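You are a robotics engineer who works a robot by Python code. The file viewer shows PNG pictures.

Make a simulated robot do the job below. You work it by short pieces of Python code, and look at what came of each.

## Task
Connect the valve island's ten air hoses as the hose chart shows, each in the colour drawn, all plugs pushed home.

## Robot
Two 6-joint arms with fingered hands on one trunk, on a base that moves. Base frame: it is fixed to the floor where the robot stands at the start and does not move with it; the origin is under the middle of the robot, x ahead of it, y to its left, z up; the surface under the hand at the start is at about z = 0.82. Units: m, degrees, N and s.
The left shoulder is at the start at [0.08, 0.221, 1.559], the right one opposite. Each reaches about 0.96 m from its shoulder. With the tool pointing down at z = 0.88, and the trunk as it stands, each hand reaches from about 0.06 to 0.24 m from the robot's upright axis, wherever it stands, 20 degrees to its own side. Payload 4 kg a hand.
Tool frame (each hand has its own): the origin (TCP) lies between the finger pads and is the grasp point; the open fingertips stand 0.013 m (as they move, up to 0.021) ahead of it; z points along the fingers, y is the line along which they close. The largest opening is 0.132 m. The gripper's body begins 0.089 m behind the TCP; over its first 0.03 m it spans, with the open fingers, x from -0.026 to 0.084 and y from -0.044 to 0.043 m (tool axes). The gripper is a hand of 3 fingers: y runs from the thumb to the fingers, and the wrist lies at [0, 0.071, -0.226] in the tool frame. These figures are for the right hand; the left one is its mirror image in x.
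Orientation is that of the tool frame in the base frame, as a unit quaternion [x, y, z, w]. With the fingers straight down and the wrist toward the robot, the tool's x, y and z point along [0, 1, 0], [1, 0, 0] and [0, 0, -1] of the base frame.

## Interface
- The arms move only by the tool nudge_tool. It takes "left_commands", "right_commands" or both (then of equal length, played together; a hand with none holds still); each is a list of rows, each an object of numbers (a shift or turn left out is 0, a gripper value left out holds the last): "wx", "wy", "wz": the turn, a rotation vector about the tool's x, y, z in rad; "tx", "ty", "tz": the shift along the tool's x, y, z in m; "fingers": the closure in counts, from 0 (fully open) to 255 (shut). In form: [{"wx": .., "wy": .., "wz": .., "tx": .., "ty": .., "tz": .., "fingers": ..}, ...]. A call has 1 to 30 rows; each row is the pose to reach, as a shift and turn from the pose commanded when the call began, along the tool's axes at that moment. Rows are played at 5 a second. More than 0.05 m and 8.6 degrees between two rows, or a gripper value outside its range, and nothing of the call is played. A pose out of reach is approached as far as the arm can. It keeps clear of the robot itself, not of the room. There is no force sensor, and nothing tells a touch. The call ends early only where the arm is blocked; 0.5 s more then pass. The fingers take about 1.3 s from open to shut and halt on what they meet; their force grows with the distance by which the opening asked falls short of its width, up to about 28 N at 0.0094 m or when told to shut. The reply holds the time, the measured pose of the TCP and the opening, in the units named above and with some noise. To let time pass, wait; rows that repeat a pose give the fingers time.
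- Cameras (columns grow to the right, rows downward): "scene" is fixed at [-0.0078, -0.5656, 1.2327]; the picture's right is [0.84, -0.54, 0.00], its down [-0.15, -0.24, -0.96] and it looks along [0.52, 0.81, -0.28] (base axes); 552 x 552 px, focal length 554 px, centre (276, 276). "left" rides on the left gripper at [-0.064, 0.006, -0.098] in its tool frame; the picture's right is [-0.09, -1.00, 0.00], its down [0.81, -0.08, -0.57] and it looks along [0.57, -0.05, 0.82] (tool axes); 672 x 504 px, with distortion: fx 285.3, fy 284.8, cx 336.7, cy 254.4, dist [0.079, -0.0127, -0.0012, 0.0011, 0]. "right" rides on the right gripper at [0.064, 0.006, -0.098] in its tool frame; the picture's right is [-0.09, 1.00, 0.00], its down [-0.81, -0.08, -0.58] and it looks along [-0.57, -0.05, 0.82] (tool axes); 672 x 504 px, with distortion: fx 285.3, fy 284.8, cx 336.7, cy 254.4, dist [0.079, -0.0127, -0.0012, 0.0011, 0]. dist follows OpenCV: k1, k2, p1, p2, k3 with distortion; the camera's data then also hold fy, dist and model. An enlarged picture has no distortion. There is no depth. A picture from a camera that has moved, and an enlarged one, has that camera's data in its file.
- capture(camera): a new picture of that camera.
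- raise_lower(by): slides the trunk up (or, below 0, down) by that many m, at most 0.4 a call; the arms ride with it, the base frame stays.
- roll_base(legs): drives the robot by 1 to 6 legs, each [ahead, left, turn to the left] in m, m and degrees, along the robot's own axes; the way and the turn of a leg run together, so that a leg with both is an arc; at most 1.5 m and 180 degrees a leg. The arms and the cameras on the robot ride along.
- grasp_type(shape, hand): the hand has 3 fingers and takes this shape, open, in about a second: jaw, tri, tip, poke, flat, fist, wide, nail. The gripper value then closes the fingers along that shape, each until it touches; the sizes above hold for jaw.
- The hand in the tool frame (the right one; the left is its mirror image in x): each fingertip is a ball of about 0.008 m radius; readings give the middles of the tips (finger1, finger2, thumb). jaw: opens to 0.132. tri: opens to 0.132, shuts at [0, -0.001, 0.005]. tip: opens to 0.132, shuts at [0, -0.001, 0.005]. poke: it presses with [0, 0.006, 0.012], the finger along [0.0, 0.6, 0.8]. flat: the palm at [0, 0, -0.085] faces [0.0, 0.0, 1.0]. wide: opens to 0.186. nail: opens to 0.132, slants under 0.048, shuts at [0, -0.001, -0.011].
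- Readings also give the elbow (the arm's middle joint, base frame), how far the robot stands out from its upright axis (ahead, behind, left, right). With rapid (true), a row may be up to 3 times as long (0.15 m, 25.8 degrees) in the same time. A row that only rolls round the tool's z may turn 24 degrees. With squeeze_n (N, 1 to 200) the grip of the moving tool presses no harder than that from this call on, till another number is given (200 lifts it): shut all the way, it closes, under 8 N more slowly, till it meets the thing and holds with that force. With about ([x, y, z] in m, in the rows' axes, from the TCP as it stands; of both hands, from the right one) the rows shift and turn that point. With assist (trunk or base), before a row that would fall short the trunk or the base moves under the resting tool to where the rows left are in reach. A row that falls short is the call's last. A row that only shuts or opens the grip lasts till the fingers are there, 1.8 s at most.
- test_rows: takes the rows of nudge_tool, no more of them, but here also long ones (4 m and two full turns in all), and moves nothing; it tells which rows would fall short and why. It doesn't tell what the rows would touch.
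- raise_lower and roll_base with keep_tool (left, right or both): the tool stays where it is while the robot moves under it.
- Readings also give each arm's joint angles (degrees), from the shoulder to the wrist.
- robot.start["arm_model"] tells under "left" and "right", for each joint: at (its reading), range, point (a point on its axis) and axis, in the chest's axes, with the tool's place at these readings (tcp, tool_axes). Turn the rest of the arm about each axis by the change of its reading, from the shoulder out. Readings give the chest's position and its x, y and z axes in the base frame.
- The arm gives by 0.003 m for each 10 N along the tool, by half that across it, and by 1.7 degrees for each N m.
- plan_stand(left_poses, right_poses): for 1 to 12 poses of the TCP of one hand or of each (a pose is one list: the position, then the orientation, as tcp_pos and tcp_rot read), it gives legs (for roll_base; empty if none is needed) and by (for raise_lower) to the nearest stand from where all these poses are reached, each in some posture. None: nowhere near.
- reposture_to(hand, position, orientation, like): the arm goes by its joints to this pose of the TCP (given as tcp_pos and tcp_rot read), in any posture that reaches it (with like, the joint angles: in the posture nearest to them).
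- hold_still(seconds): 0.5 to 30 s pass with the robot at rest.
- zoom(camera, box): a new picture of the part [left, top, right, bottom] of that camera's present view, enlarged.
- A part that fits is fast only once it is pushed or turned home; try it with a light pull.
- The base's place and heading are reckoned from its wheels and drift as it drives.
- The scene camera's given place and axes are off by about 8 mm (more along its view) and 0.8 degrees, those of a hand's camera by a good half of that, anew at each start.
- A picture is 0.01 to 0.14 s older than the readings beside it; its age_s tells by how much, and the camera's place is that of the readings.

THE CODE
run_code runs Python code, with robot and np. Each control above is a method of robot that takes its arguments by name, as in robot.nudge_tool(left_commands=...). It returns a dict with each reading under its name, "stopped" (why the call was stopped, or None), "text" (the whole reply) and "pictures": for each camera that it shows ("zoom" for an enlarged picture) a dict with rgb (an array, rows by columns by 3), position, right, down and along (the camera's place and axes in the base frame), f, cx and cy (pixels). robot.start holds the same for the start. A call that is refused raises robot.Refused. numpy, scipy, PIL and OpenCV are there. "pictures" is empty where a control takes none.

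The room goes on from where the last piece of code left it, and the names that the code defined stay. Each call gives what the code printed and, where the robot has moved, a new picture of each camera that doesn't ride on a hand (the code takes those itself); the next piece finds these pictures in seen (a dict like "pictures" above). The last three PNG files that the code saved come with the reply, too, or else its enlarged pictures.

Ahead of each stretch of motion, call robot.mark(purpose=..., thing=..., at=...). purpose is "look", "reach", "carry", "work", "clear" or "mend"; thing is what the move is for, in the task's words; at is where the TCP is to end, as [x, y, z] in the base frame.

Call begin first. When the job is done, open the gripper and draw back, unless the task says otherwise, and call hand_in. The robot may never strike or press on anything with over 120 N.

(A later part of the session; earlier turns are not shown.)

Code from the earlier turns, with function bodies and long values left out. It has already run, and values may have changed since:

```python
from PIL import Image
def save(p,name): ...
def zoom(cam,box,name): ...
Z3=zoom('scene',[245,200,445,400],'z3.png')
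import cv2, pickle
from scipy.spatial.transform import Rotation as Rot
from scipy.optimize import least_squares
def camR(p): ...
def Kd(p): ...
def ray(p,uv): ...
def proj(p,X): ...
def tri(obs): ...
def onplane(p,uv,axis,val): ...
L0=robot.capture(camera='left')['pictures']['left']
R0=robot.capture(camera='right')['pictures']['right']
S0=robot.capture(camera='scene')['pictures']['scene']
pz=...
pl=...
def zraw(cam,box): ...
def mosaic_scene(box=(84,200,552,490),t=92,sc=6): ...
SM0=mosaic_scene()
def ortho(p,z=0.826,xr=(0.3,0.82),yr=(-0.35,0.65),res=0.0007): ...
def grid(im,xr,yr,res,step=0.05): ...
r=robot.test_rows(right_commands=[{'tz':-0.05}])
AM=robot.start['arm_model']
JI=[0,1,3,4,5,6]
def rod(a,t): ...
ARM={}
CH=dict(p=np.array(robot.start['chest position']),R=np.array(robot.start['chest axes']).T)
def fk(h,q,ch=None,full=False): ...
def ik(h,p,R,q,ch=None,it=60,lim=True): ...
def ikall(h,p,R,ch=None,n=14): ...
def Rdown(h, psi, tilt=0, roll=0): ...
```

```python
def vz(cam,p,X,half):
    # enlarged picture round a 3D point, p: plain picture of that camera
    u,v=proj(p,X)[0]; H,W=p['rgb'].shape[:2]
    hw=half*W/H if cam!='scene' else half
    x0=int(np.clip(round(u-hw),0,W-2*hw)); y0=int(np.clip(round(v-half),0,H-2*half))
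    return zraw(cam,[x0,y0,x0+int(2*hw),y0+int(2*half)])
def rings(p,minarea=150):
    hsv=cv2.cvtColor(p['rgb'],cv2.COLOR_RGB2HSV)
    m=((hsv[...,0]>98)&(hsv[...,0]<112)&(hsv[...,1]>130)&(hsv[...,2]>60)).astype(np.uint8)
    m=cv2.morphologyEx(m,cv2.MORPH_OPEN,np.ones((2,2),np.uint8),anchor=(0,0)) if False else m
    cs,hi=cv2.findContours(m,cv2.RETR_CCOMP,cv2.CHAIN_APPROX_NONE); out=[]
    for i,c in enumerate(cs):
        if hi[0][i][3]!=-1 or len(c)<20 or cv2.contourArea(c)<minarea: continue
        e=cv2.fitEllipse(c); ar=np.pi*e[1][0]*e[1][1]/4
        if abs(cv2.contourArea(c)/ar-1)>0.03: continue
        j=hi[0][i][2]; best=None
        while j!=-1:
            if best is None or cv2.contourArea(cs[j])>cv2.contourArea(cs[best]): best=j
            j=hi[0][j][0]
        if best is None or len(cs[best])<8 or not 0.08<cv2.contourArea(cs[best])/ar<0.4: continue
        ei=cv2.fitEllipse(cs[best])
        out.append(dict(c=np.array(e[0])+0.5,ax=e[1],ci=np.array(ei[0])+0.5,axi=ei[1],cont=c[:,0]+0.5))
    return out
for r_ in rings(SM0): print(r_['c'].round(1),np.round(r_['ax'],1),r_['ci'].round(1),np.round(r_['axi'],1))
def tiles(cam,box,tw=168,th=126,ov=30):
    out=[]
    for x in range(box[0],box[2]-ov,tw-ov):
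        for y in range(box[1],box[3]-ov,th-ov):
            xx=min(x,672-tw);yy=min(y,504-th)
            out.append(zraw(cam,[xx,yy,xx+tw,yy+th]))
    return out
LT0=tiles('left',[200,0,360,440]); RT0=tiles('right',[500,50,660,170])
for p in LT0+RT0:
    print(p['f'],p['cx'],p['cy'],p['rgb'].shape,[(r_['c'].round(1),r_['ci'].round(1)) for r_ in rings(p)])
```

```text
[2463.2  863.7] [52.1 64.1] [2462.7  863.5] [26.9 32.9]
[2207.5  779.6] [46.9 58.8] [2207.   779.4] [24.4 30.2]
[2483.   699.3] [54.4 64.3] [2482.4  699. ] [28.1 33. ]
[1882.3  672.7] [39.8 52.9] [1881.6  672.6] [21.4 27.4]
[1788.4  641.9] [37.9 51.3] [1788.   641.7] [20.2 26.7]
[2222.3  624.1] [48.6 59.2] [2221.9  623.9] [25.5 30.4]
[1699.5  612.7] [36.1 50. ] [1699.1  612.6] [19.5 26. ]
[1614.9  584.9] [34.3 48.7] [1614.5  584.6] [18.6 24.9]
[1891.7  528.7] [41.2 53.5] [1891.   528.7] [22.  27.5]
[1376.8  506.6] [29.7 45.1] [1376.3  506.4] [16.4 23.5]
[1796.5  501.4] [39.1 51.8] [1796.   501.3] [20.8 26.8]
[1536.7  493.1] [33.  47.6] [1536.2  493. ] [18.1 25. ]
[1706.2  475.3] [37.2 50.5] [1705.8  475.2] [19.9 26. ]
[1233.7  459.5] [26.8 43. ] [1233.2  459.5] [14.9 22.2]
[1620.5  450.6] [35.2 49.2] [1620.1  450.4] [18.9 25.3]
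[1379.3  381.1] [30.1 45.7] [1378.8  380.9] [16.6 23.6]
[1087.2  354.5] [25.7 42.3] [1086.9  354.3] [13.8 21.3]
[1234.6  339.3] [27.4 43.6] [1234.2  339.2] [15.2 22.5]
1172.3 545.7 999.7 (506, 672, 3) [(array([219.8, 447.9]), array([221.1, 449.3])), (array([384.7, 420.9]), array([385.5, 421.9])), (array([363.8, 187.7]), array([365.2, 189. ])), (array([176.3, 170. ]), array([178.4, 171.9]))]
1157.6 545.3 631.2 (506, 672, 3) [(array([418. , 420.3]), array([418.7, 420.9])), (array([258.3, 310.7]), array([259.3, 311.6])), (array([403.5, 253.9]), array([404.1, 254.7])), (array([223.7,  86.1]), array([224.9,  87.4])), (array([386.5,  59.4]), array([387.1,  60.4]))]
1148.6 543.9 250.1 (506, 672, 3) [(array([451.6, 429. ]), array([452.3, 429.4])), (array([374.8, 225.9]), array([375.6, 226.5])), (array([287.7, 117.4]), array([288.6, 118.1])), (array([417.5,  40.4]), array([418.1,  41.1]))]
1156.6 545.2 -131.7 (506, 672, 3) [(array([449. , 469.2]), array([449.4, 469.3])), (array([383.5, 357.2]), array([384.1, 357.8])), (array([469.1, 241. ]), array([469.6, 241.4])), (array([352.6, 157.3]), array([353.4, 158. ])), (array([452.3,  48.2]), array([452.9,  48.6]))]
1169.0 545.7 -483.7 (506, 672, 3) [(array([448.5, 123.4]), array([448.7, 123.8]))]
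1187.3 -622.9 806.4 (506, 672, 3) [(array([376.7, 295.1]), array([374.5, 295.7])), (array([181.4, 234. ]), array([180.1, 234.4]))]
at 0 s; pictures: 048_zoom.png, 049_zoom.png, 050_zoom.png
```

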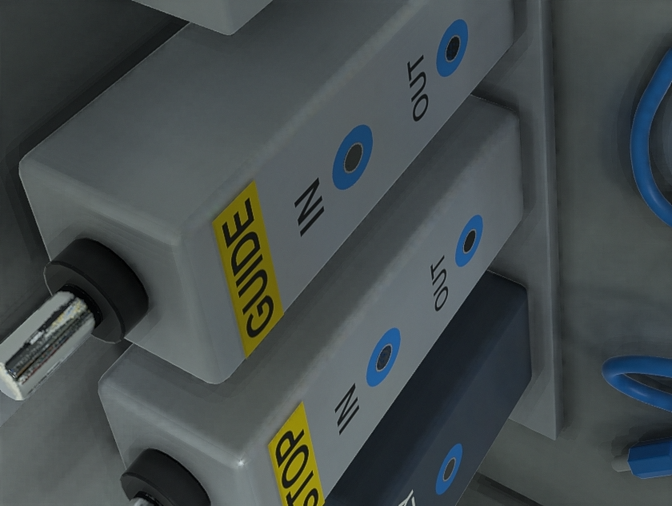

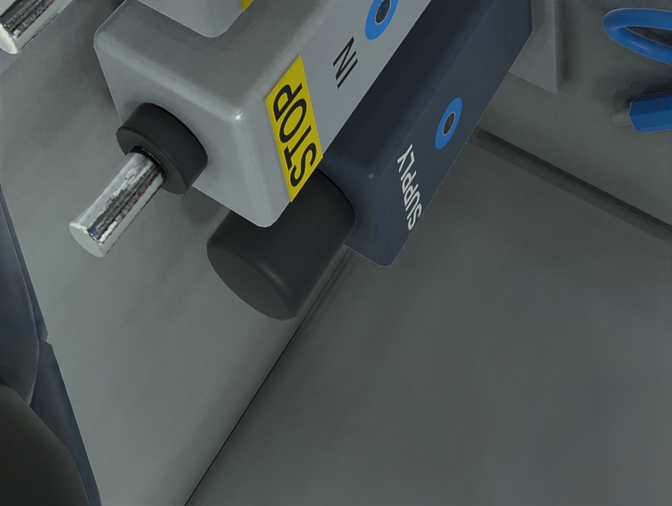

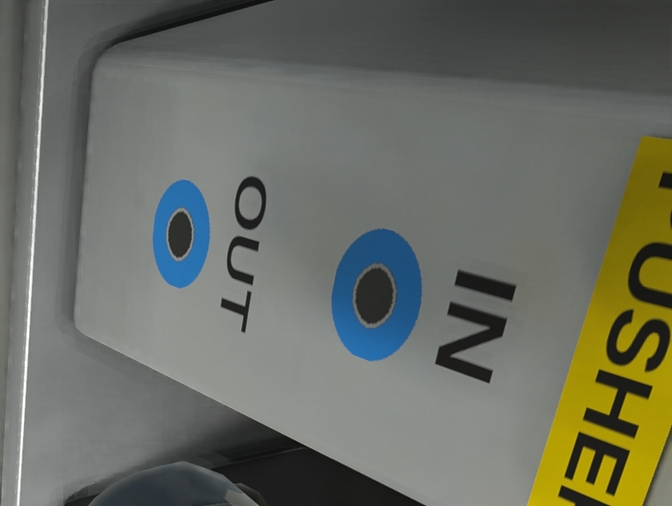

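```python
PORT0={}
for k in pz: PORT0[k]=tri([(Z3,pz[k]),(L0,pl[k])])[0]
PORT0['PUSH_IN']=np.array([0.7534,-0.0399,0.9113]);PORT0['PUSH_OUT']=np.array([0.7527,-0.0403,0.8641])
PORT0['FLAP_IN']=np.array([0.742,0.035,0.9113]);PORT0['FLAP_OUT']=np.array([0.742,0.035,0.8641])
PORT0['M']=np.array([0.733,0.122,0.888]);PORT0['GAUGE']=np.array([0.765,-0.12,0.888])
OBS=[]  # cam, shot, position, R, normalised xy, point id, sigma
def nrm(p,uv):
    o,v=ray(p,uv); w=camR(p).T@v; return w[:2]/w[2]
def addobs(cam,shot,p,uv,pid,sig):
    OBS.append(dict(cam=cam,shot=shot,pos=np.array(p['position']),R=camR(p),n=nrm(p,uv),pid=pid,sig=sig))
def rc(r_): return r_['ci']+(r_['ci']-r_['c'])*0.33
def match(p,uv,P):
    ks=list(P); d=np.linalg.norm(proj(p,np.array([P[k] for k in ks]))-uv,axis=1); return ks[int(d.argmin())],d.min()
for r_ in rings(SM0):
    k,d=match(SM0,rc(r_),PORT0); addobs('scene',0,SM0,rc(r_),k,0.0002); print(k,round(d),end='; ')
print()
for cam,T in(('left',LT0),('right',RT0)):
    for p in T:
        for r_ in rings(p):
            k,d=match(p,rc(r_),PORT0); addobs(cam,0,p,rc(r_),k,0.0007); print(k,round(d),end='; ')
k_=2808/2440
A_=zraw('left',[500,80,672,252]); B_=zraw('right',[60,0,230,170]); C_=zraw('right',[170,170,330,300]); D_=zraw('left',[330,340,530,504])
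save(B_,'a.png');save(C_,'b.png');save(D_,'c.png')
```

```text
PUSH_OUT 19; FLAP_OUT 12; PUSH_IN 21; 4B 19; 3B 20; FLAP_IN 16; 2B 18; 1B 20; 4A 18; GUIDE_OUT 15; 3A 19; P 19; 2A 20; STOP_OUT 12; 1A 20; GUIDE_IN 16; SUP 9; STOP_IN 10; 
3A 45; 3B 36; 4B 41; 4A 50; 1B 30; 2A 41; 2B 37; 3A 44; 3B 35; GUIDE_OUT 24; P 30; 1A 36; 1B 30; SUP 7; STOP_IN 15; STOP_OUT 18; GUIDE_IN 24; GUIDE_OUT 24; SUP 7; PUSH_IN 45; PUSH_OUT 37;
at 0 s; pictures: a.png, b.png, c.png
```

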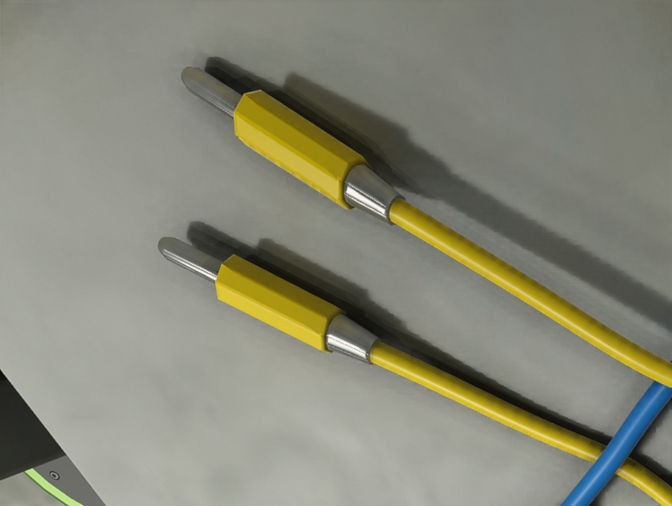

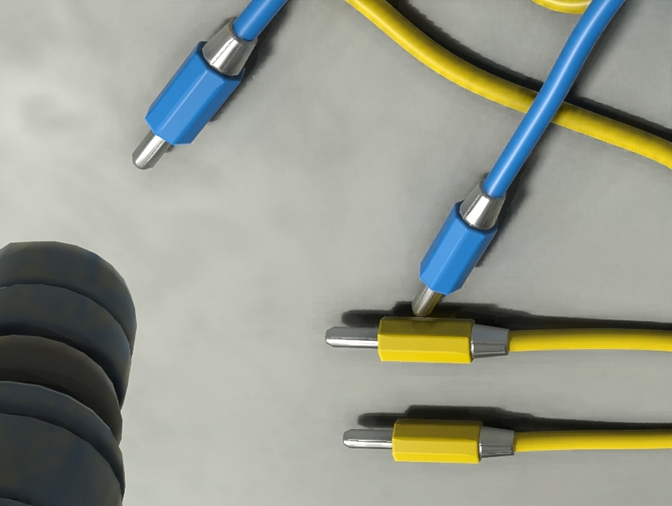

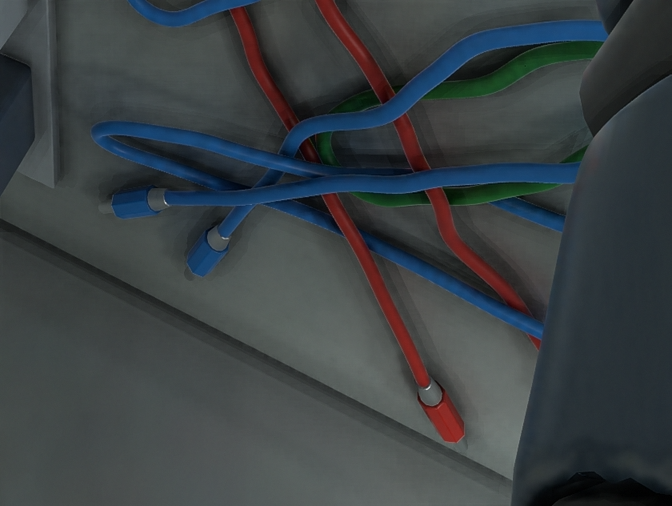

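```python
sb={'Y3a_t':(447,441),'Y3a_j':(654,425),'Y3b_t':(446,516),'Y3b_j':(665,524),'B4a_t':(898,692),'B4a_j':(930,548),'B4b_j':(1235,562),'Y4a_t':(1209,768),'Y4a_j':(1412,714),'Y4b_t':(1337,868),'Y4b_j':(1548,809),'B1a_t':(230,194),'B1b_t':(358,189),'Y2a_t':(427,98),'Y2a_j':(531,122)}
sa={'B3b_j':(631,117),'B3a_j':(560,126),'Ra_j':(311,148)}
for k,v in sb.items(): addobs('scene',0,SM0,np.array(v)+[960,720],k,0.0007)
for k,v in sa.items(): addobs('scene',0,SM0,np.array(v)+[280,400],k,0.0007)
for p,cam,dd in [(B_,'right',{'Y3a_t':(183,72),'Y3a_j':(395,211),'Y3b_t':(160,243),'Y3b_j':(373,352)}),(C_,'right',{'B4a_t':(138,164),'B4a_j':(245,30),'B4b_j':(492,189),'Y4a_t':(326,337),'Y4a_j':(508,341),'Y4b_t':(343,438),'Y4b_j':(513,441)}),(A_,'left',{'B1b_t':(477,115),'B1a_t':(620,237),'Y2a_t':(70,279),'Y2a_j':(128,70)}),(D_,'left',{'B3b_j':(165,199),'B3a_j':(224,231),'Ra_j':(426,384)})]:
    for k,v in dd.items(): addobs(cam,0,p,v,k,0.002)
CAL={c:np.zeros(6) for c in['scene','left','right']}
PN=list(PORT0)
ROWA=['1A','2A','3A','4A'];ROWB=['1B','2B','3B','4B']
def corr(cam,pos,R,cal=None):
    c=(cal or CAL)[cam]; return pos+R@c[:3],R@Rot.from_rotvec(c[3:]).as_matrix()
PTS={k:v.copy() for k,v in PORT0.items()}
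PAN=np.array([np.radians(8.3),0.737])
def ba(verbose=True,shotsig=(0.0003,0.0007)):
    global PAN,COV
    for o in OBS:
        if o['pid'] not in PTS:
            A=np.zeros((3,3));b=np.zeros(3)
            for o2 in OBS:
                if o2['pid']==o['pid']:
                    pos,R=corr(o2['cam'],o2['pos'],o2['R']); v=R@np.r_[o2['n'],1];v/=np.linalg.norm(v);M=np.eye(3)-np.outer(v,v);A+=M;b+=M@pos
            PTS[o['pid']]=np.linalg.solve(A,b)
    ks=list(PTS); ki={k:i for i,k in enumerate(ks)}; cams=['scene','left','right']
    shots=sorted(set((o['cam'],o['shot']) for o in OBS if o['cam']!='scene')); si={s:i for i,s in enumerate(shots)}
    ci=np.array([cams.index(o['cam']) for o in OBS]); pi=np.array([ki[o['pid']] for o in OBS]); sh=np.array([si.get((o['cam'],o['shot']),len(shots)) for o in OBS])
    pos=np.array([o['pos'] for o in OBS]);Rr=np.array([o['R'] for o in OBS]);n=np.array([o['n'] for o in OBS]);sg=np.array([o['sig'] for o in OBS])
    def un(x): return x[:18].reshape(3,6),x[18:20],x[20:20+3*len(ks)].reshape(-1,3),x[20+3*len(ks):].reshape(-1,6)
    def f(x,raw=False):
        c,pan,X,S=un(x); S2=np.vstack([S,np.zeros(6)]); cc=c[ci]+S2[sh]
        Xc=np.einsum('nji,nj->ni',Rr,X[pi]-pos)-cc[:,:3]
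        Xc=Rot.from_rotvec(cc[:,3:]).inv().apply(Xc)
        e=(Xc[:,:2]/Xc[:,2:]-n)/sg[:,None]
        if raw: return e
        r=[e.ravel(),(c[0]/[.005,.005,.008,.008,.008,.008]),(c[1:]/[.003,.003,.004,.005,.005,.005]).ravel(),(S/np.repeat(shotsig,3)).ravel()]
        d=np.array([np.cos(pan[0]),np.sin(pan[0]),0]);l=np.array([-d[1],d[0],0]);g=lambda k:X[ki[k]]
        r.append([(g(k)@d-pan[1])/(0.0001 if k in ROWA+ROWB+['P','M'] else 0.0006) for k in PN])
        for row in(ROWA,ROWB): r.append([(g(k)[2]-g(row[0])[2])/0.0001 for k in row[1:]])
        for a_,b_ in list(zip(ROWA,ROWB))+[(u+'_IN',u+'_OUT') for u in['STOP','GUIDE','FLAP','PUSH']]: r.append((g(a_)-g(b_))[:2]/0.0001)
        for u in['STOP','GUIDE','PUSH']: r.append([(g(u+'_IN')[2]-g('FLAP_IN')[2])/0.0002,(g(u+'_OUT')[2]-g('FLAP_OUT')[2])/0.0002])
        r.append([(g('M')[2]-g('P')[2])/0.0003]); r.append(((g('M')-g('4A'))-(g('1A')-g('P')))[:2]/0.002); r.append((g('GAUGE')-[0.765,-0.12,0.888])/0.05)
        r.append([(g(k)[2]-g('Y3b_t')[2])/0.0015 for k in ks if k[-2:]=='_t']); r.append([(g('Y3b_t')[2]-0.827)/0.005])
        return np.concatenate([np.ravel(v) for v in r])
    x0=np.r_[np.concatenate([CAL[c] for c in cams]),PAN,np.concatenate([PTS[k] for k in ks]),np.zeros(6*len(shots))]
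    s=least_squares(f,x0,x_scale=1e-3,loss='soft_l1',f_scale=2.0)
    c,PAN,X,S=un(s.x); COV=np.linalg.inv(s.jac.T@s.jac); sd=np.sqrt(np.diag(COV))
    for i,cn in enumerate(cams): CAL[cn]=c[i].copy(); print(cn,(c[i,:3]*1000).round(1),np.degrees(c[i,3:]).round(2),'+-',(sd[6*i:6*i+3]*1000).round(1),np.degrees(sd[6*i+3:6*i+6]).round(2))
    for k in ks: PTS[k]=X[ki[k]].copy()
    e=f(s.x,True); print('panel',np.degrees(PAN[0]),PAN[1],'rms',np.sqrt((e**2).mean()),'max',np.abs(e).max(),OBS[int(np.abs(e).max(1).argmax())]['pid'],'shots rms',S.std(0)*1000)
    d=np.array([np.cos(PAN[0]),np.sin(PAN[0]),0]);l=np.array([-d[1],d[0],0])
    if verbose:
        for k in ks: print(k,PTS[k],'d %.4f s %.4f'%(PTS[k]@d,PTS[k]@l),(sd[20+3*ki[k]:23+3*ki[k]]*1000).round(1))
ba()
for k in['Y3a','Y3b','B4a','Y4a','Y4b','Y2a']: print(k,np.linalg.norm(PTS[k+'_t']-PTS[k+'_j']))
```

```text
scene [1.7 3.3 2. ] [-0.05 -0.7  -0.19] +- [3.4 2.8 7.1] [0.11 0.2  0.12]
left [-1.6 -0.4 -0.1] [ 0.09  0.28 -0.03] +- [2.4 2.4 2.4] [0.12 0.2  0.17]
right [-2.1  0.7 -3.2] [ 0.21 -0.09  0.55] +- [2.4 2.3 2.3] [0.18 0.25 0.22]
panel 8.029540355709583 0.7356595491596646 rms 0.3960035251157451 max 2.0057704456740075 Y2a_j shots rms [0.0021 0.0054 0.0081 0.0188 0.058  0.0741]
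SUP [0.6634 0.5637 0.8873] d 0.7357 s 0.4655 [3.5 5.3 2.8]
STOP_IN [0.6761 0.4736 0.9115] d 0.7356 s 0.3745 [3.3 4.5 2.6]
STOP_OUT [0.6761 0.4736 0.8631] d 0.7356 s 0.3745 [3.3 4.5 2.8]
GUIDE_IN [0.6874 0.3935 0.9115] d 0.7356 s 0.2937 [3.2 3.9 2.6]
GUIDE_OUT [0.6874 0.3935 0.8631] d 0.7356 s 0.2936 [3.2 3.9 2.8]
P [0.6987 0.3135 0.8873] d 0.7357 s 0.2129 [3.1 3.3 2.7]
1A [0.7041 0.2755 0.9114] d 0.7357 s 0.1745 [3.  3.1 2.6]
2A [0.7094 0.2376 0.9114] d 0.7357 s 0.1362 [3.  2.9 2.6]
3A [0.7148 0.1996 0.9114] d 0.7357 s 0.0978 [2.9 2.7 2.6]
4A [0.7201 0.1616 0.9114] d 0.7356 s 0.0595 [2.9 2.6 2.6]
1B [0.7041 0.2755 0.8631] d 0.7357 s 0.1745 [3.  3.1 2.8]
2B [0.7094 0.2376 0.8631] d 0.7357 s 0.1362 [3.  2.9 2.8]
3B [0.7148 0.1996 0.8631] d 0.7357 s 0.0978 [2.9 2.7 2.8]
4B [0.7201 0.1617 0.8631] d 0.7357 s 0.0595 [2.9 2.6 2.8]
PUSH_IN [ 0.7481 -0.036   0.9114] d 0.7357 s -0.1402 [2.9 2.5 2.6]
PUSH_OUT [ 0.7481 -0.036   0.8631] d 0.7357 s -0.1402 [2.9 2.5 2.8]
FLAP_IN [0.7368 0.0438 0.9115] d 0.7357 s -0.0596 [2.9 2.4 2.6]
FLAP_OUT [0.7368 0.0438 0.8631] d 0.7357 s -0.0596 [2.9 2.4 2.8]
M [0.7255 0.1236 0.8873] d 0.7357 s 0.0211 [2.9 3.2 2.7]
GAUGE [ 0.76   -0.1207  0.888 ] d 0.7357 s -0.2257 [ 7.6 49.5 50. ]
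Y3a_t [0.4468 0.042  0.8221] d 0.4483 s -0.0209 [2.4 2.3 3. ]
Y3a_j [0.4878 0.0102 0.8291] d 0.4845 s -0.0580 [2.3 2.3 2.9]
Y3b_t [0.4226 0.0094 0.8235] d 0.4198 s -0.0497 [2.5 2.3 2.9]
Y3b_j [ 0.4653 -0.021   0.8234] d 0.4578 s -0.0858 [2.3 2.4 3. ]
B4a_t [ 0.4631 -0.1035  0.8227] d 0.4441 s -0.1671 [2.4 2.6 3. ]
B4a_j [ 0.5049 -0.0693  0.8285] d 0.4903 s -0.1391 [2.3 2.5 2.9]
B4b_j [ 0.5559 -0.1152  0.832 ] d 0.5343 s -0.1917 [2.3 2.7 2.9]
Y4a_t [ 0.4971 -0.1611  0.8242] d 0.4697 s -0.2290 [2.4 2.9 3. ]
Y4a_j [ 0.5498 -0.1695  0.8237] d 0.5207 s -0.2446 [2.3 2.9 3. ]
Y4b_t [ 0.4918 -0.1987  0.8243] d 0.4592 s -0.2655 [2.4 3.1 3. ]
Y4b_j [ 0.5446 -0.2075  0.8239] d 0.5103 s -0.2815 [2.4 3.1 3. ]
B1a_t [0.4787 0.1952 0.8237] d 0.5013 s 0.1265 [2.5 2.7 3. ]
B1b_t [0.5126 0.1778 0.8238] d 0.5324 s 0.1044 [2.5 2.6 3. ]
Y2a_t [0.577  0.2308 0.8206] d 0.6036 s 0.1479 [2.6 2.9 3.1]
Y2a_j [0.5802 0.1796 0.8294] d 0.5996 s 0.0968 [2.5 2.6 3. ]
B3b_j [0.5919 0.5843 0.824 ] d 0.6677 s 0.4959 [3.5 5.9 3.3]
B3a_j [0.5619 0.587  0.8231] d 0.6384 s 0.5028 [3.4 5.9 3.4]
Ra_j [0.4617 0.6065 0.8271] d 0.5419 s 0.5360 [3.4 5.7 3.1]
Y3a 0.05229343769501097
Y3b 0.05242291259551319
B4a 0.054286406105893505
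Y4a 0.05337466792517879
Y4b 0.05350748612976316
Y2a 0.052078808172605434
at 0 s; pictures: none, as the robot has not moved
```

```python
TH=PAN[0]; Dv=np.array([np.cos(TH),np.sin(TH),0]); Lv=np.array([-Dv[1],Dv[0],0]); Zv=np.array([0,0,1.])
def dsz(d,s,z): return d*Dv+s*Lv+z*Zv
def todsz(p): return np.array([p@Dv,p@Lv,p[2]]) if np.ndim(p)==1 else np.stack([p@Dv,p@Lv,p[:,2]],1)
PTS['GAUGE']=dsz(PAN[1],-0.231,0.8873)
def chest(x,y,hd,z):
    Rz=rod(Zv,np.radians(hd)); return dict(p=np.array([x,y,0])+Rz@np.array([0.005,0,z]),R=Rz@CH['R'])
def seed(h,psi): return [0,20,70,-40,-70,-70]
def solve(h,p,R,ch):
    best=None
    for q0 in([0,20,70,-40,-70,-60],[0,20,70,40,-70,60]):
        q,e=ik(h,p,R,q0,ch,it=40)
        if e<1e-4 and q[4]<0: return q
    return None
for stand in [(0,0,0),(0,0,8),(*dsz(0.02,0.03,0)[:2],8),(*dsz(0.02,0.08,0)[:2],8)]:
  for z in [1.36,1.28,1.2]:
    ch=chest(*stand,z); s=''
    for k in ['SUP','STOP_OUT','GUIDE_OUT','1B','3B','4B','M','FLAP_OUT','PUSH_OUT','GAUGE']:
        s+=k+':'
        for h in['left','right']:
            q=solve(h,PTS[k]-0.018*Dv,Rdown(h,8,3),ch)
            if q is not None: s+='%s(%d,%d)'%(h[0],q[2],q[4])
        s+=' '
    print(np.round(stand,2),z,s)
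print(robot.plan_stand(left_poses=[list(PTS[k]-0.018*Dv)+list(Rot.from_matrix(Rdown('left',8,3)).as_quat()) for k in['SUP','1B','M']],right_poses=[list(PTS[k]-0.018*Dv)+list(Rot.from_matrix(Rdown('right',8,3)).as_quat()) for k in['FLAP_OUT','GAUGE']])['text'])
zoom('right',[0,60,240,504],'a.png');
```

```text
[0 0 0] 1.36 SUP:l(54,-82) STOP_OUT:l(58,-86) GUIDE_OUT:l(61,-92) 1B:l(58,-98) 3B:l(51,-101) 4B:l(45,-101) M:l(43,-103) FLAP_OUT: PUSH_OUT: GAUGE:r(35,-90) 
[0 0 0] 1.28 SUP:l(64,-91) STOP_OUT:l(69,-96) GUIDE_OUT:l(71,-101) 1B:l(68,-108) 3B:l(63,-110) 4B:l(58,-111) M:l(55,-113) FLAP_OUT:l(31,-106) PUSH_OUT:r(37,-99) GAUGE:r(49,-100) 
[0 0 0] 1.2 SUP:l(70,-99) STOP_OUT:l(75,-104) GUIDE_OUT:l(77,-109) 1B: 3B: 4B: M: FLAP_OUT:r(32,-106) PUSH_OUT:r(47,-108) GAUGE:r(56,-108) 
[0 0 8] 1.36 SUP:l(42,-79) STOP_OUT:l(47,-83) GUIDE_OUT:l(49,-89) 1B:l(44,-94) 3B:l(33,-94) 4B:l(17,-90) M: FLAP_OUT:r(12,-88) PUSH_OUT:r(40,-95) GAUGE:r(52,-96) 
[0 0 8] 1.28 SUP:l(55,-89) STOP_OUT:l(59,-93) GUIDE_OUT:l(61,-99) 1B:l(57,-104) 3B:l(49,-106) 4B:l(43,-105) M:l(38,-107)r(18,-101) FLAP_OUT:r(43,-105) PUSH_OUT:r(54,-105) GAUGE:r(63,-105) 
[0 0 8] 1.2 SUP:l(61,-97) STOP_OUT:l(66,-102) GUIDE_OUT:l(68,-107) 1B:l(64,-112) 3B:l(57,-114) 4B:l(52,-114) M:r(35,-113) FLAP_OUT:r(52,-114) PUSH_OUT:r(61,-113) GAUGE:r(68,-112) 
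[0.02 0.03 8.  ] 1.36 SUP:l(55,-84) STOP_OUT:l(57,-88) GUIDE_OUT:l(57,-94) 1B:l(51,-98) 3B:l(39,-99) 4B:l(28,-96) M:l(19,-96)r(28,-99) FLAP_OUT:r(43,-99) PUSH_OUT:r(53,-98) GAUGE:r(61,-97) 
[0.02 0.03 8.  ] 1.28 SUP:l(65,-94) STOP_OUT:l(67,-98) GUIDE_OUT:l(68,-103) 1B:l(62,-108) 3B:l(54,-109) 4B:l(47,-109)r(29,-105) M:l(42,-110)r(46,-111) FLAP_OUT:r(56,-109) PUSH_OUT:r(64,-107) GAUGE:r(70,-105) 
[0.02 0.03 8.  ] 1.2 SUP:l(70,-101) STOP_OUT:l(74,-106) GUIDE_OUT:l(74,-110) 1B: 3B:r(28,-111) 4B: M: FLAP_OUT: PUSH_OUT: GAUGE:r(75,-113) 
[0.01 0.08 8.  ] 1.36 SUP:l(59,-88) STOP_OUT:l(58,-92) GUIDE_OUT:l(56,-96) 1B:l(44,-99) 3B:l(23,-95) 4B:r(23,-95) M:r(43,-102) FLAP_OUT:r(50,-98) PUSH_OUT:r(56,-96) GAUGE:r(61,-94) 
[0.01 0.08 8.  ] 1.28 SUP:l(68,-98) STOP_OUT:l(68,-101) GUIDE_OUT:l(67,-105) 1B:l(57,-109) 3B:l(45,-108)r(34,-106) 4B:l(34,-106)r(45,-108) M:l(20,-104)r(55,-112) FLAP_OUT:r(62,-108) PUSH_OUT:r(67,-105) GAUGE:r(70,-103) 
[0.01 0.08 8.  ] 1.2 SUP:l(73,-105) STOP_OUT:l(74,-109) GUIDE_OUT:l(73,-113) 1B: 3B: 4B: M: FLAP_OUT: PUSH_OUT:r(73,-113) GAUGE:r(75,-110) 
legs: [[0.3, 0.075, 0.0], [0.0, 0.0, 30.0]]
by: -0.1
at 0 s; pictures: scene, a.png
```

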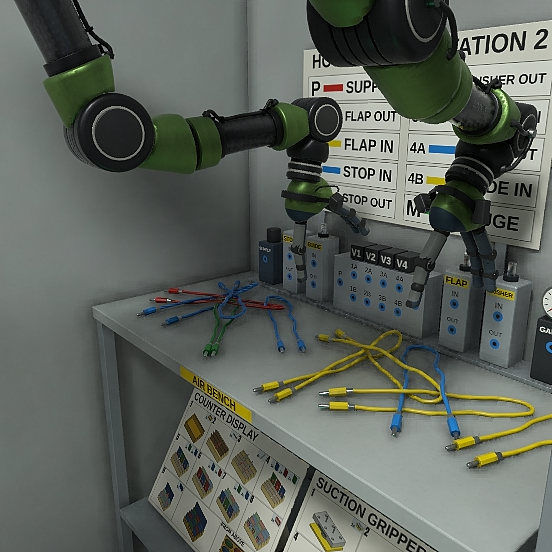

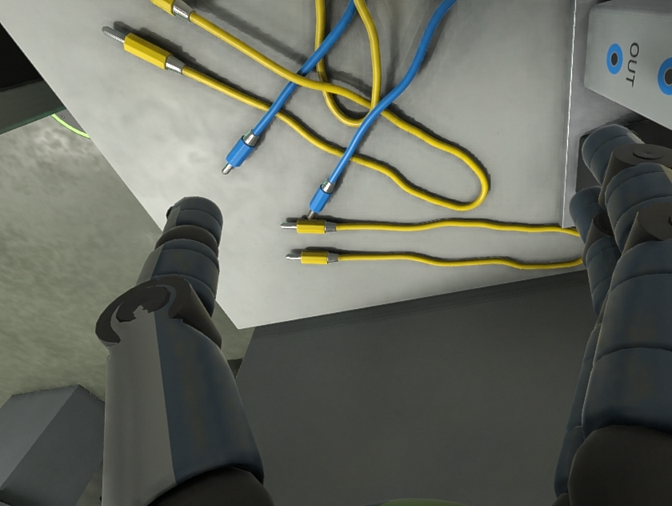

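```python
def cp(cam,p):
    q=dict(p); pos,R=corr(cam,np.array(p['position']),camR(p)); q['position']=pos;q['right'],q['down'],q['along']=R.T; q['cam']=cam; return q
def ond(p,uv,d):
    o,v=ray(p,uv); return o+v*(d-o@Dv)/(v@Dv)
Rc=cp('right',R0);Lc=cp('left',L0);Sc=cp('scene',SM0);S0c=cp('scene',S0)
print('table right edge',[todsz(onplane(Rc,uv,2,0.818)) for uv in[(213,344),(510,298),(100,212)]])
print('right wall foot',[todsz(onplane(Rc,uv,2,0.0)) for uv in[(207,397),(227,343)]])
print('gray thing',[todsz(onplane(Rc,uv,2,z)) for uv in[(60,399),(82,408)] for z in(0,0.3)])
print('table left',[todsz(onplane(Sc,np.array(uv)*k_,2,0.818)) for uv in[(48,555),(865,372),(875,1105),(1500,1490),(2420,1500),(2438,1310)]])
for n,uv in dict(sup_tl=(912,215),sup_tr=(975,232),sup_b=(980,442),stop_tl=(1040,162),guide_tl=(1163,192),guide_tr=(1243,207),isl_tl=(1309,288),isl_bl=(1301,560),isl_br=(1758,720),flap_tl=(1882,362),push_tr=(2250,458),push_br=(2203,880),v1_tl=(1392,235),v1_bl=(1388,303),v4_br=(1697,380),gauge_tl=(2370,617),gauge_bl=(2325,920)).items():
    print(n,todsz(ond(Sc,np.array(uv)*k_,PAN[1])))
print('plate',[todsz(onplane(Sc,np.array(uv)*k_,2,0.818)) for uv in[(850,420),(2438,1008)]])
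im=R0['rgb'].astype(float); Image.fromarray(np.clip(255*(im/255)**0.55,0,255).astype(np.uint8)).resize((1344,1008)).save('a.png')
zoom('scene',[440,380,552,552],'b.png');zoom('scene',[0,0,300,330],'c.png');
```

```text
table right edge [array([ 0.3553, -0.3646,  0.818 ]), array([ 0.7596, -0.3711,  0.818 ]), array([ 0.348 , -0.1475,  0.818 ])]
right wall foot [array([-0.7146, -1.7545,  0.    ]), array([-0.3389, -1.2686,  0.    ])]
gray thing [array([-1.5986, -1.4985,  0.    ]), array([-0.9889, -1.1047,  0.3   ]), array([-1.5509, -1.6335,  0.    ]), array([-0.9544, -1.2023,  0.3   ])]
table left [array([0.3473, 0.5924, 0.818 ]), array([0.7872, 0.5963, 0.818 ]), array([0.3419, 0.0063, 0.818 ]), array([ 0.3477, -0.2127,  0.818 ]), array([ 0.5001, -0.3444,  0.818 ]), array([ 0.5749, -0.3141,  0.818 ])]
sup_tl [0.7357 0.4894 0.9277]
sup_tr [0.7357 0.4425 0.9278]
sup_b [0.7357 0.4393 0.8275]
stop_tl [0.7357 0.3968 0.9679]
guide_tl [0.7357 0.3167 0.9677]
guide_tr [0.7357 0.2685 0.9694]
isl_tl [0.7357 0.2296 0.9426]
isl_bl [0.7357 0.2295 0.8262]
isl_br [0.7357 0.002  0.8277]
flap_tl [ 0.7357 -0.0353  0.9686]
push_tr [ 0.7357 -0.1636  0.9661]
push_br [ 0.7357 -0.1658  0.8275]
v1_tl [0.7357 0.1859 0.9724]
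v1_bl [0.7357 0.1866 0.9449]
v4_br [0.7357 0.0384 0.9461]
gauge_tl [ 0.7357 -0.2054  0.9272]
gauge_bl [ 0.7357 -0.2048  0.8287]
plate [array([0.7292, 0.5322, 0.818 ]), array([ 0.7275, -0.2441,  0.818 ])]
at 0 s; pictures: a.png, b.png, c.png
```

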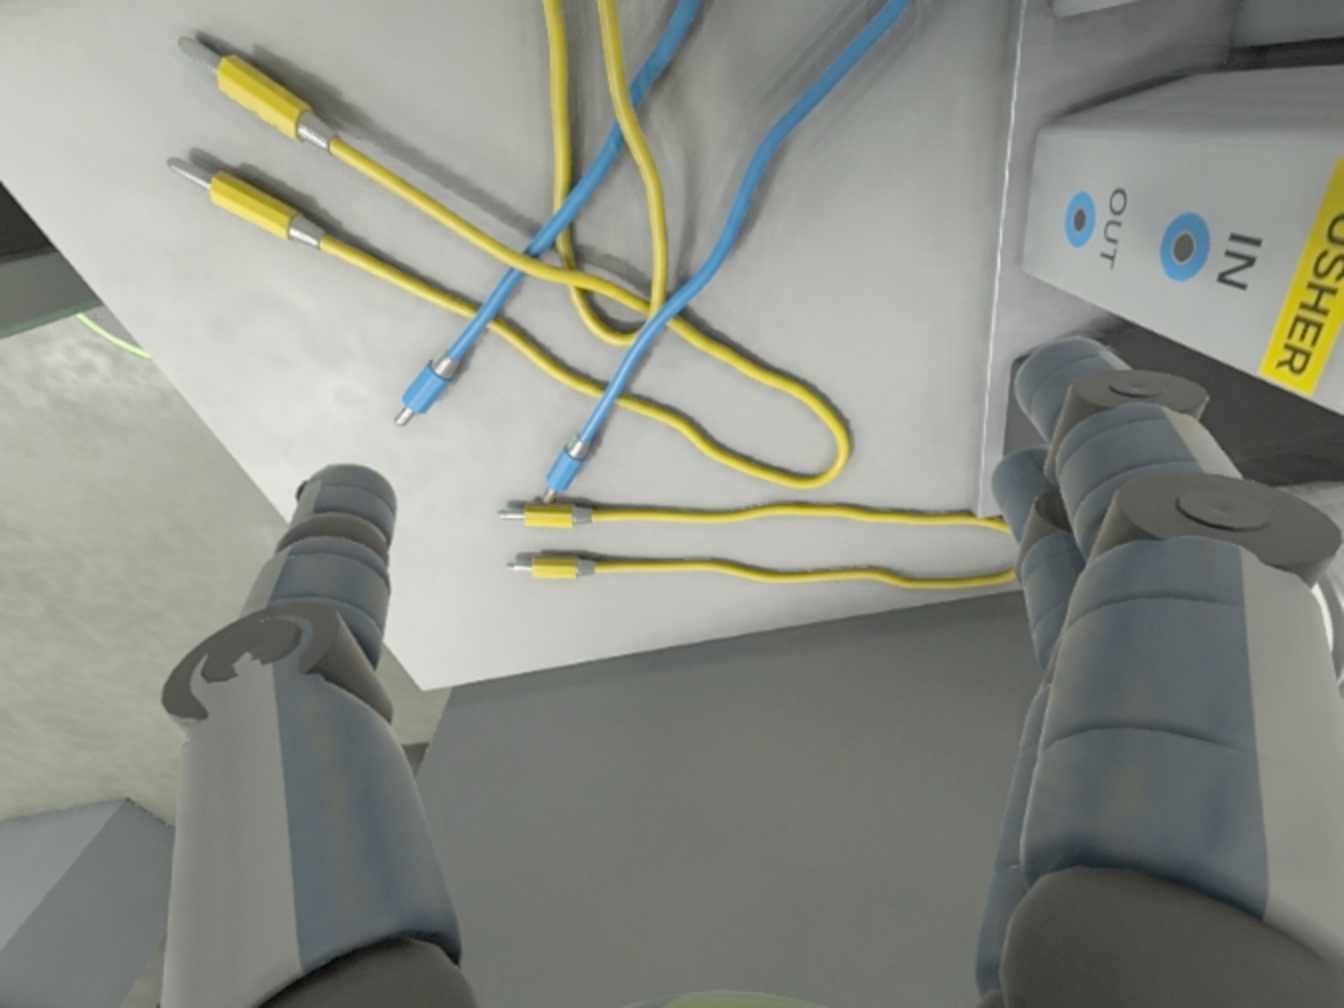

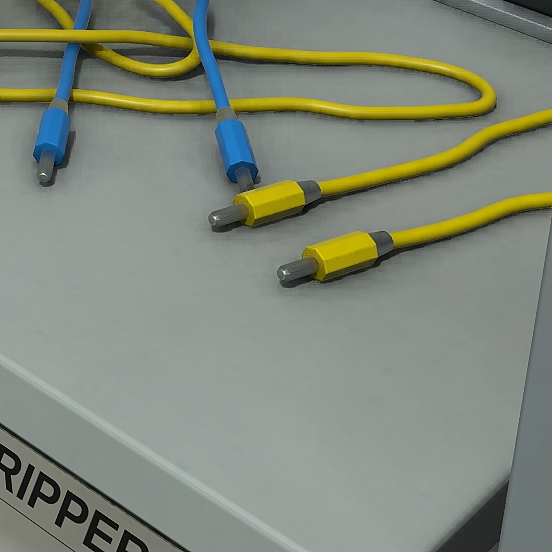

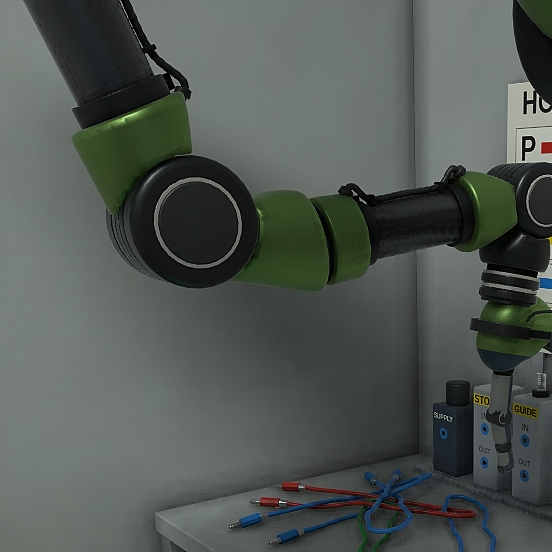

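```python
ZT=0.8175
def ortho(p,z=0.824,dr=(0.32,0.78),sr=(-0.38,0.62),res=0.0006,gr=True,step=0.05):
    ds=np.arange(dr[1],dr[0],-res); ss=np.arange(sr[1],sr[0],-res)
    X,Y=np.meshgrid(ds,ss,indexing='ij')
    Pw=X.reshape(-1,1)*Dv+Y.reshape(-1,1)*Lv+z*Zv
    Xc=(Pw-p['position'])@camR(p); K,d=Kd(p)
    x=Xc[:,0]/Xc[:,2];y=Xc[:,1]/Xc[:,2];r2=x*x+y*y
    f=1+d[0]*r2+d[1]*r2*r2
    u=K[0,0]*(x*f+2*d[2]*x*y+d[3]*(r2+2*x*x))+K[0,2]-0.5; v=K[1,1]*(y*f+d[2]*(r2+2*y*y)+2*d[3]*x*y)+K[1,2]-0.5
    bad=(Xc[:,2]<0.01)|(r2>3.2); u[bad]=-10
    im=cv2.remap(p['rgb'],u.reshape(X.shape).astype('f4'),v.reshape(X.shape).astype('f4'),cv2.INTER_LINEAR)
    return grid(im,dr,sr,res,step) if gr else im
def gam(im,g=0.7): return (255*(im/255.)**g).astype(np.uint8)
Image.fromarray(gam(ortho(Sc))).save('a.png')
Image.fromarray(gam(ortho(Lc,sr=(0.0,0.7),res=0.001))).save('b.png')
def vline(obs):
    A=[];b=[]
    for p,uv in obs:
        o,v=ray(p,uv); n=np.array([-v[1],v[0]]);n/=np.linalg.norm(n);A.append(n);b.append(n@o[:2])
    return todsz(np.r_[np.linalg.lstsq(np.array(A),np.array(b),rcond=None)[0],0])
Lz=zraw('left',[230,360,420,504]); Image.fromarray(gam(Lz['rgb'])).save('c.png')
print(vline([(Sc,np.array((865,100))*k_),(Lc,(252,500))]))
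```

```text
[0.7924 0.5998 0.    ]
at 0 s; pictures: a.png, b.png, c.png
```

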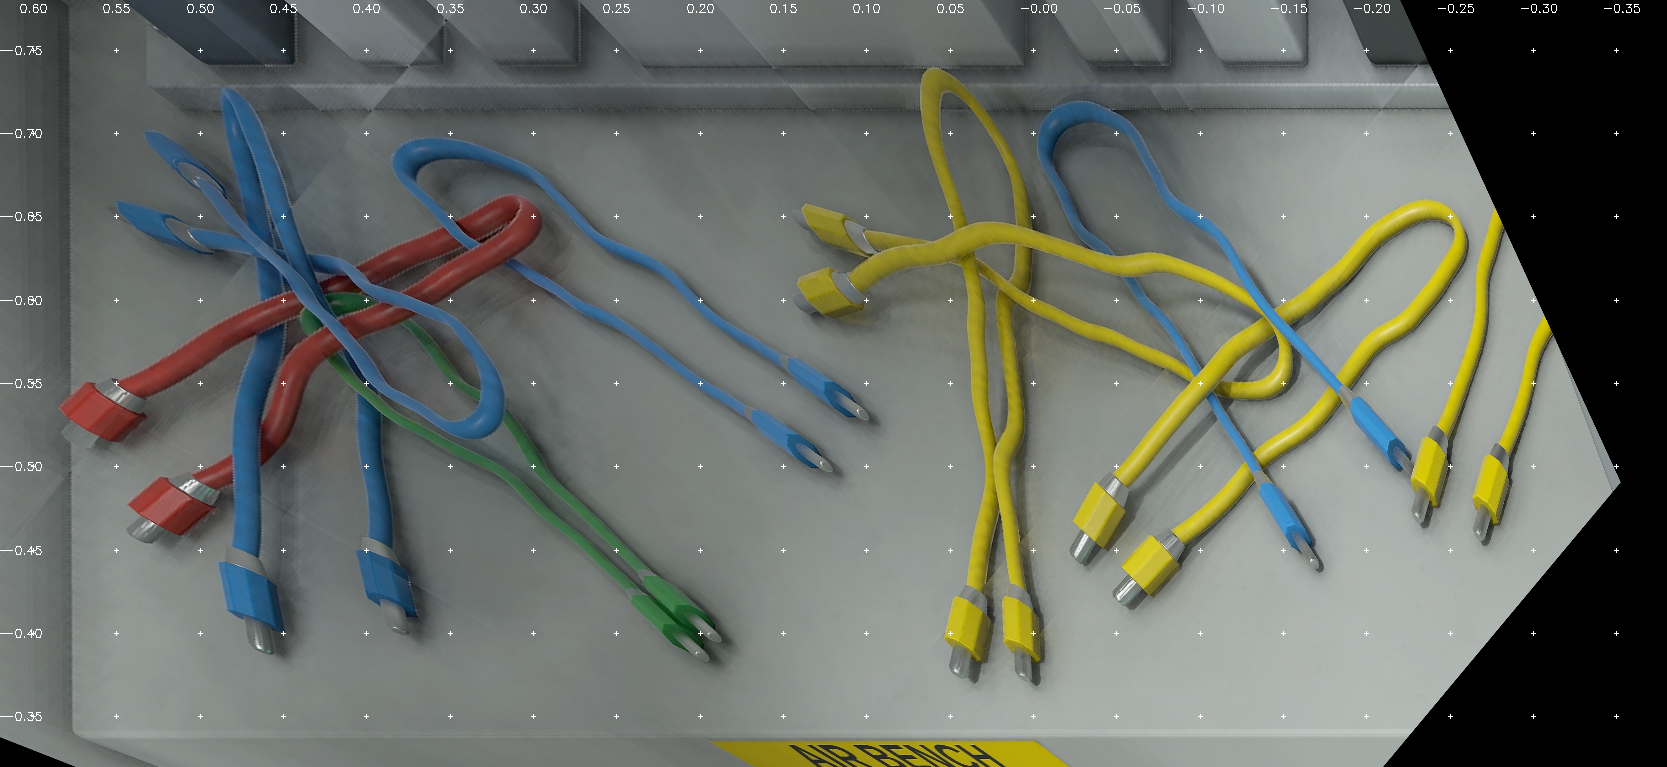

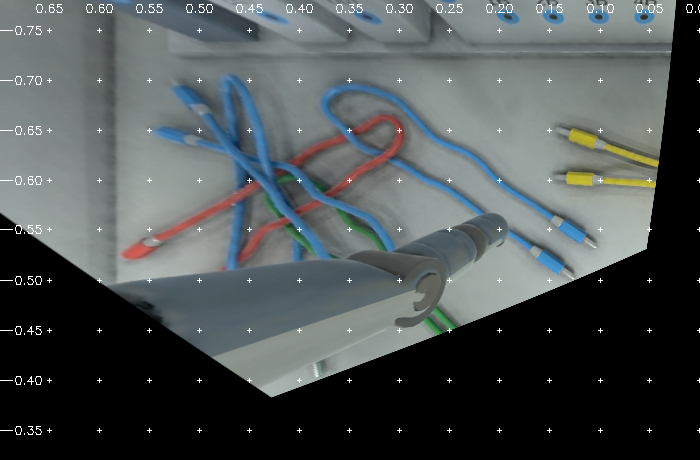

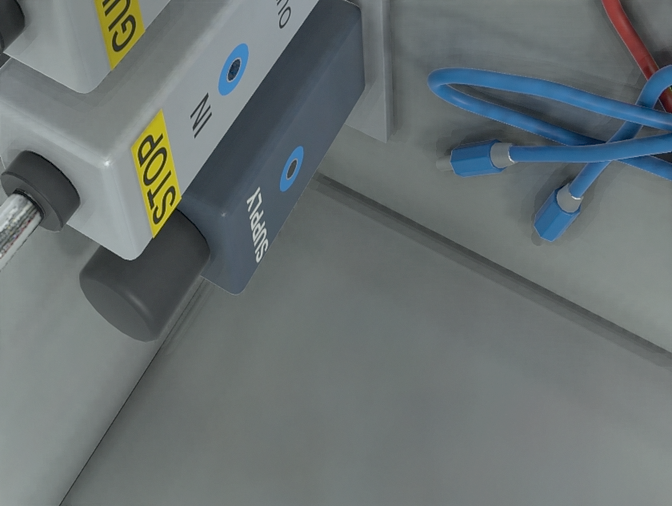

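```python
def ons(p,uv,s):
    o,v=ray(p,uv); return o+v*(s-o@Lv)/(v@Lv)
for d_ in(0.345,0.37):
    t_=todsz(ond(S0c,(194,388),d_)); print('poster top',t_,'bottom',todsz(ons(S0c,(148,498),t_[1])), 'shelf corner',todsz(ons(S0c,(121,512),0.55)))
THD=np.degrees(TH)
def Rb(h,hd,tilt=0,roll=0): return Rdown(h,hd+THD,tilt,roll)
def spheres(h,q,ch):
    p,R,pts,axs=fk(h,q,ch,True); sg=1 if h=='right' else -1
    S=[]
    w=pts[4]; el=pts[2]; sh=pts[1]
    for t in np.linspace(0,1,6): S.append((sh+(el-sh)*t,0.065))
    S.append((el,0.08))
    for t in np.linspace(0.25,1,6): S.append((el+(w-el)*t,0.052))
    S.append((w,0.062)); S.append((pts[5],0.045))
    S.append((p+R@[0,0.02,-0.15],0.04)); S.append((p+R@[0,0.018,-0.115],0.028));S.append((p+R@[0,-0.018,-0.115],0.028)); S.append((p+R@[sg*0.064,0.006,-0.108],0.022))
    return S
def clear(h,q,ch):
    c=[]
    for X,r in spheres(h,q,ch):
        d,s,z=todsz(X); c.append(min(0.598-s-r,0.785-d-r,np.hypot(max(0.353-d,0),max(s+0.392,0))-r,np.hypot(max(0.345-d,0),max(z-ZT,0))-r))
    return min(c)
PL={'Y1a':(.411,.038,173),'Y1b':(.41,.008,189),'Y2a':(.601,.112,86),'Y2b':(.641,.11,73),'Y3a':(.474,-.047,134),'Y3b':(.446,-.075,136),'Y4a':(.505,-.24,163),'Y4b':(.495,-.277,163),'B4a':(.476,-.147,211),'B4b':(.522,-.2,220),'B1a':(.527,.153,225),'B1b':(.558,.131,225),'Ga':(.412,.226,227),'B2a':(.43,.47,196),'B2b':(.437,.39,190),'Rb':(.483,.51,100),'B3a':(.642,.518,60),'B3b':(.678,.508,45)}
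def marg(h,q):
    L=ARM[h]['lim']; return min(q[2]-10,q[4]-L[4,0],(q-L[:,0])[[0,1,3,5]].min(),(L[:,1]-q)[[0,1,3,5]].min())
for stand in [(0,0,8),(*dsz(0.0,0.08,0)[:2],8),(*dsz(0.015,0.05,0)[:2],8)]:
    print('stand',np.round(stand,3))
    for k,(d,s,hd) in PL.items():
        t=k+' '
        for h in['left','right']:
            zs=[];c=None
            for z in[1.25,1.31,1.37,1.43,1.5]:
                ch=chest(*stand,z); q=solve(h,dsz(d,s,0.83),Rb(h,hd,2),ch)
                if q is not None and marg(h,q)>2: zs.append(z); c=clear(h,q,ch)
            t+='%s %s %s | '%(h[0],zs,None if c is None else round(c,3))
        print(t)
```

```text
poster top [0.345  0.1698 0.7889] bottom [0.2484 0.1698 0.6205] shelf corner [0.3498 0.55   0.2996]
poster top [0.37   0.2122 0.7634] bottom [0.2678 0.2122 0.5852] shelf corner [0.3498 0.55   0.2996]
stand [0 0 8]
Y1a l [1.25, 1.31, 1.37, 1.43, 1.5] 0.096 | r [1.25, 1.31, 1.37, 1.43, 1.5] 0.096 | 
Y1b l [1.25, 1.31, 1.37, 1.43, 1.5] 0.096 | r [1.25, 1.31, 1.37, 1.43, 1.5] 0.096 | 
Y2a l [] None | r [1.25, 1.31, 1.37, 1.43, 1.5] 0.096 | 
Y2b l [] None | r [1.25, 1.31, 1.37, 1.43] 0.096 | 
Y3a l [1.37, 1.43, 1.5] 0.096 | r [1.25, 1.31, 1.37, 1.43, 1.5] 0.096 | 
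Y3b l [1.37, 1.43, 1.5] 0.096 | r [1.25, 1.31, 1.37, 1.43, 1.5] 0.096 | 
Y4a l [1.25, 1.31, 1.37, 1.43] 0.096 | r [1.31, 1.37, 1.43, 1.5] 0.02 | 
Y4b l [1.25, 1.31, 1.37] 0.069 | r [1.31, 1.37, 1.43, 1.5] -0.017 | 
B4a l [1.25, 1.31, 1.37, 1.43, 1.5] 0.096 | r [1.5] 0.096 | 
B4b l [1.43, 1.5] 0.096 | r [1.5] 0.081 | 
B1a l [1.25, 1.31, 1.37, 1.43, 1.5] 0.096 | r [1.31, 1.37, 1.43] 0.096 | 
B1b l [1.25, 1.31, 1.37, 1.43, 1.5] 0.096 | r [1.31, 1.37] 0.096 | 
Ga l [1.25, 1.31, 1.37, 1.43, 1.5] 0.096 | r [1.25, 1.31, 1.37, 1.43, 1.5] 0.096 | 
B2a l [1.43, 1.5] -0.004 | r [] None | 
B2b l [1.43, 1.5] 0.075 | r [1.25, 1.31] 0.096 | 
Rb l [1.5] 0.022 | r [] None | 
B3a l [1.31] 0.024 | r [] None | 
B3b l [1.25] 0.001 | r [] None | 
stand [-0.011  0.079  8.   ]
Y1a l [1.25, 1.31, 1.37, 1.43, 1.5] 0.096 | r [1.25, 1.31, 1.37, 1.43, 1.5] 0.096 | 
Y1b l [1.25, 1.31, 1.37, 1.43, 1.5] 0.096 | r [1.31, 1.37, 1.43, 1.5] 0.096 | 
Y2a l [] None | r [1.25, 1.31, 1.37, 1.43, 1.5] 0.096 | 
Y2b l [] None | r [1.25, 1.31, 1.37, 1.43, 1.5] 0.096 | 
Y3a l [1.31, 1.37, 1.43, 1.5] 0.096 | r [1.25, 1.31, 1.37, 1.43, 1.5] 0.096 | 
Y3b l [1.31, 1.37, 1.43, 1.5] 0.096 | r [1.25, 1.31, 1.37, 1.43, 1.5] 0.096 | 
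Y4a l [1.25, 1.31] 0.096 | r [1.31, 1.37, 1.43, 1.5] 0.02 | 
Y4b l [1.25] 0.069 | r [1.37, 1.43, 1.5] -0.017 | 
B4a l [1.25, 1.31, 1.37, 1.43, 1.5] 0.096 | r [1.5] 0.096 | 
B4b l [] None | r [1.5] 0.081 | 
B1a l [1.25, 1.31, 1.37, 1.43, 1.5] 0.096 | r [1.37, 1.43, 1.5] 0.096 | 
B1b l [1.25, 1.31, 1.37, 1.43, 1.5] 0.096 | r [1.37, 1.43] 0.096 | 
Ga l [1.25, 1.31, 1.37, 1.43, 1.5] 0.096 | r [1.31, 1.37, 1.43, 1.5] 0.096 | 
B2a l [1.43, 1.5] -0.004 | r [1.25, 1.31] 0.082 | 
B2b l [1.43, 1.5] 0.075 | r [1.25, 1.31, 1.37, 1.43] 0.096 | 
Rb l [] None | r [] None | 
B3a l [1.37] 0.024 | r [] None | 
B3b l [1.31] 0.001 | r [] None | 
stand [0.008 0.052 8.   ]
Y1a l [1.25, 1.31, 1.37, 1.43, 1.5] 0.096 | r [1.25, 1.31, 1.37, 1.43, 1.5] 0.096 | 
Y1b l [1.25, 1.31, 1.37, 1.43, 1.5] 0.096 | r [1.31, 1.37, 1.43, 1.5] 0.096 | 
Y2a l [] None | r [1.25, 1.31, 1.37, 1.43, 1.5] 0.096 | 
Y2b l [] None | r [1.25, 1.31, 1.37, 1.43, 1.5] 0.096 | 
Y3a l [1.37, 1.43, 1.5] 0.096 | r [1.25, 1.31, 1.37, 1.43, 1.5] 0.096 | 
Y3b l [1.31, 1.37, 1.43, 1.5] 0.096 | r [1.25, 1.31, 1.37, 1.43, 1.5] 0.096 | 
Y4a l [1.25, 1.31, 1.37] 0.096 | r [1.31, 1.37, 1.43, 1.5] 0.02 | 
Y4b l [1.25, 1.31, 1.37] 0.069 | r [1.37, 1.43, 1.5] -0.017 | 
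B4a l [1.25, 1.31, 1.37, 1.43, 1.5] 0.096 | r [1.5] 0.096 | 
B4b l [] None | r [1.5] 0.081 | 
B1a l [1.25, 1.31, 1.37, 1.43, 1.5] 0.096 | r [1.31, 1.37, 1.43, 1.5] 0.096 | 
B1b l [1.25, 1.31, 1.37, 1.43, 1.5] 0.096 | r [1.37, 1.43] 0.096 | 
Ga l [1.25, 1.31, 1.37, 1.43, 1.5] 0.096 | r [1.31, 1.37, 1.43, 1.5] 0.096 | 
B2a l [1.43, 1.5] -0.004 | r [1.25] 0.082 | 
B2b l [1.43, 1.5] 0.075 | r [1.25, 1.31, 1.37, 1.43] 0.096 | 
Rb l [1.5] 0.022 | r [] None | 
B3a l [1.37] 0.024 | r [] None | 
B3b l [1.31] 0.001 | r [] None |
at 0 s; pictures: none, as the robot has not moved
```

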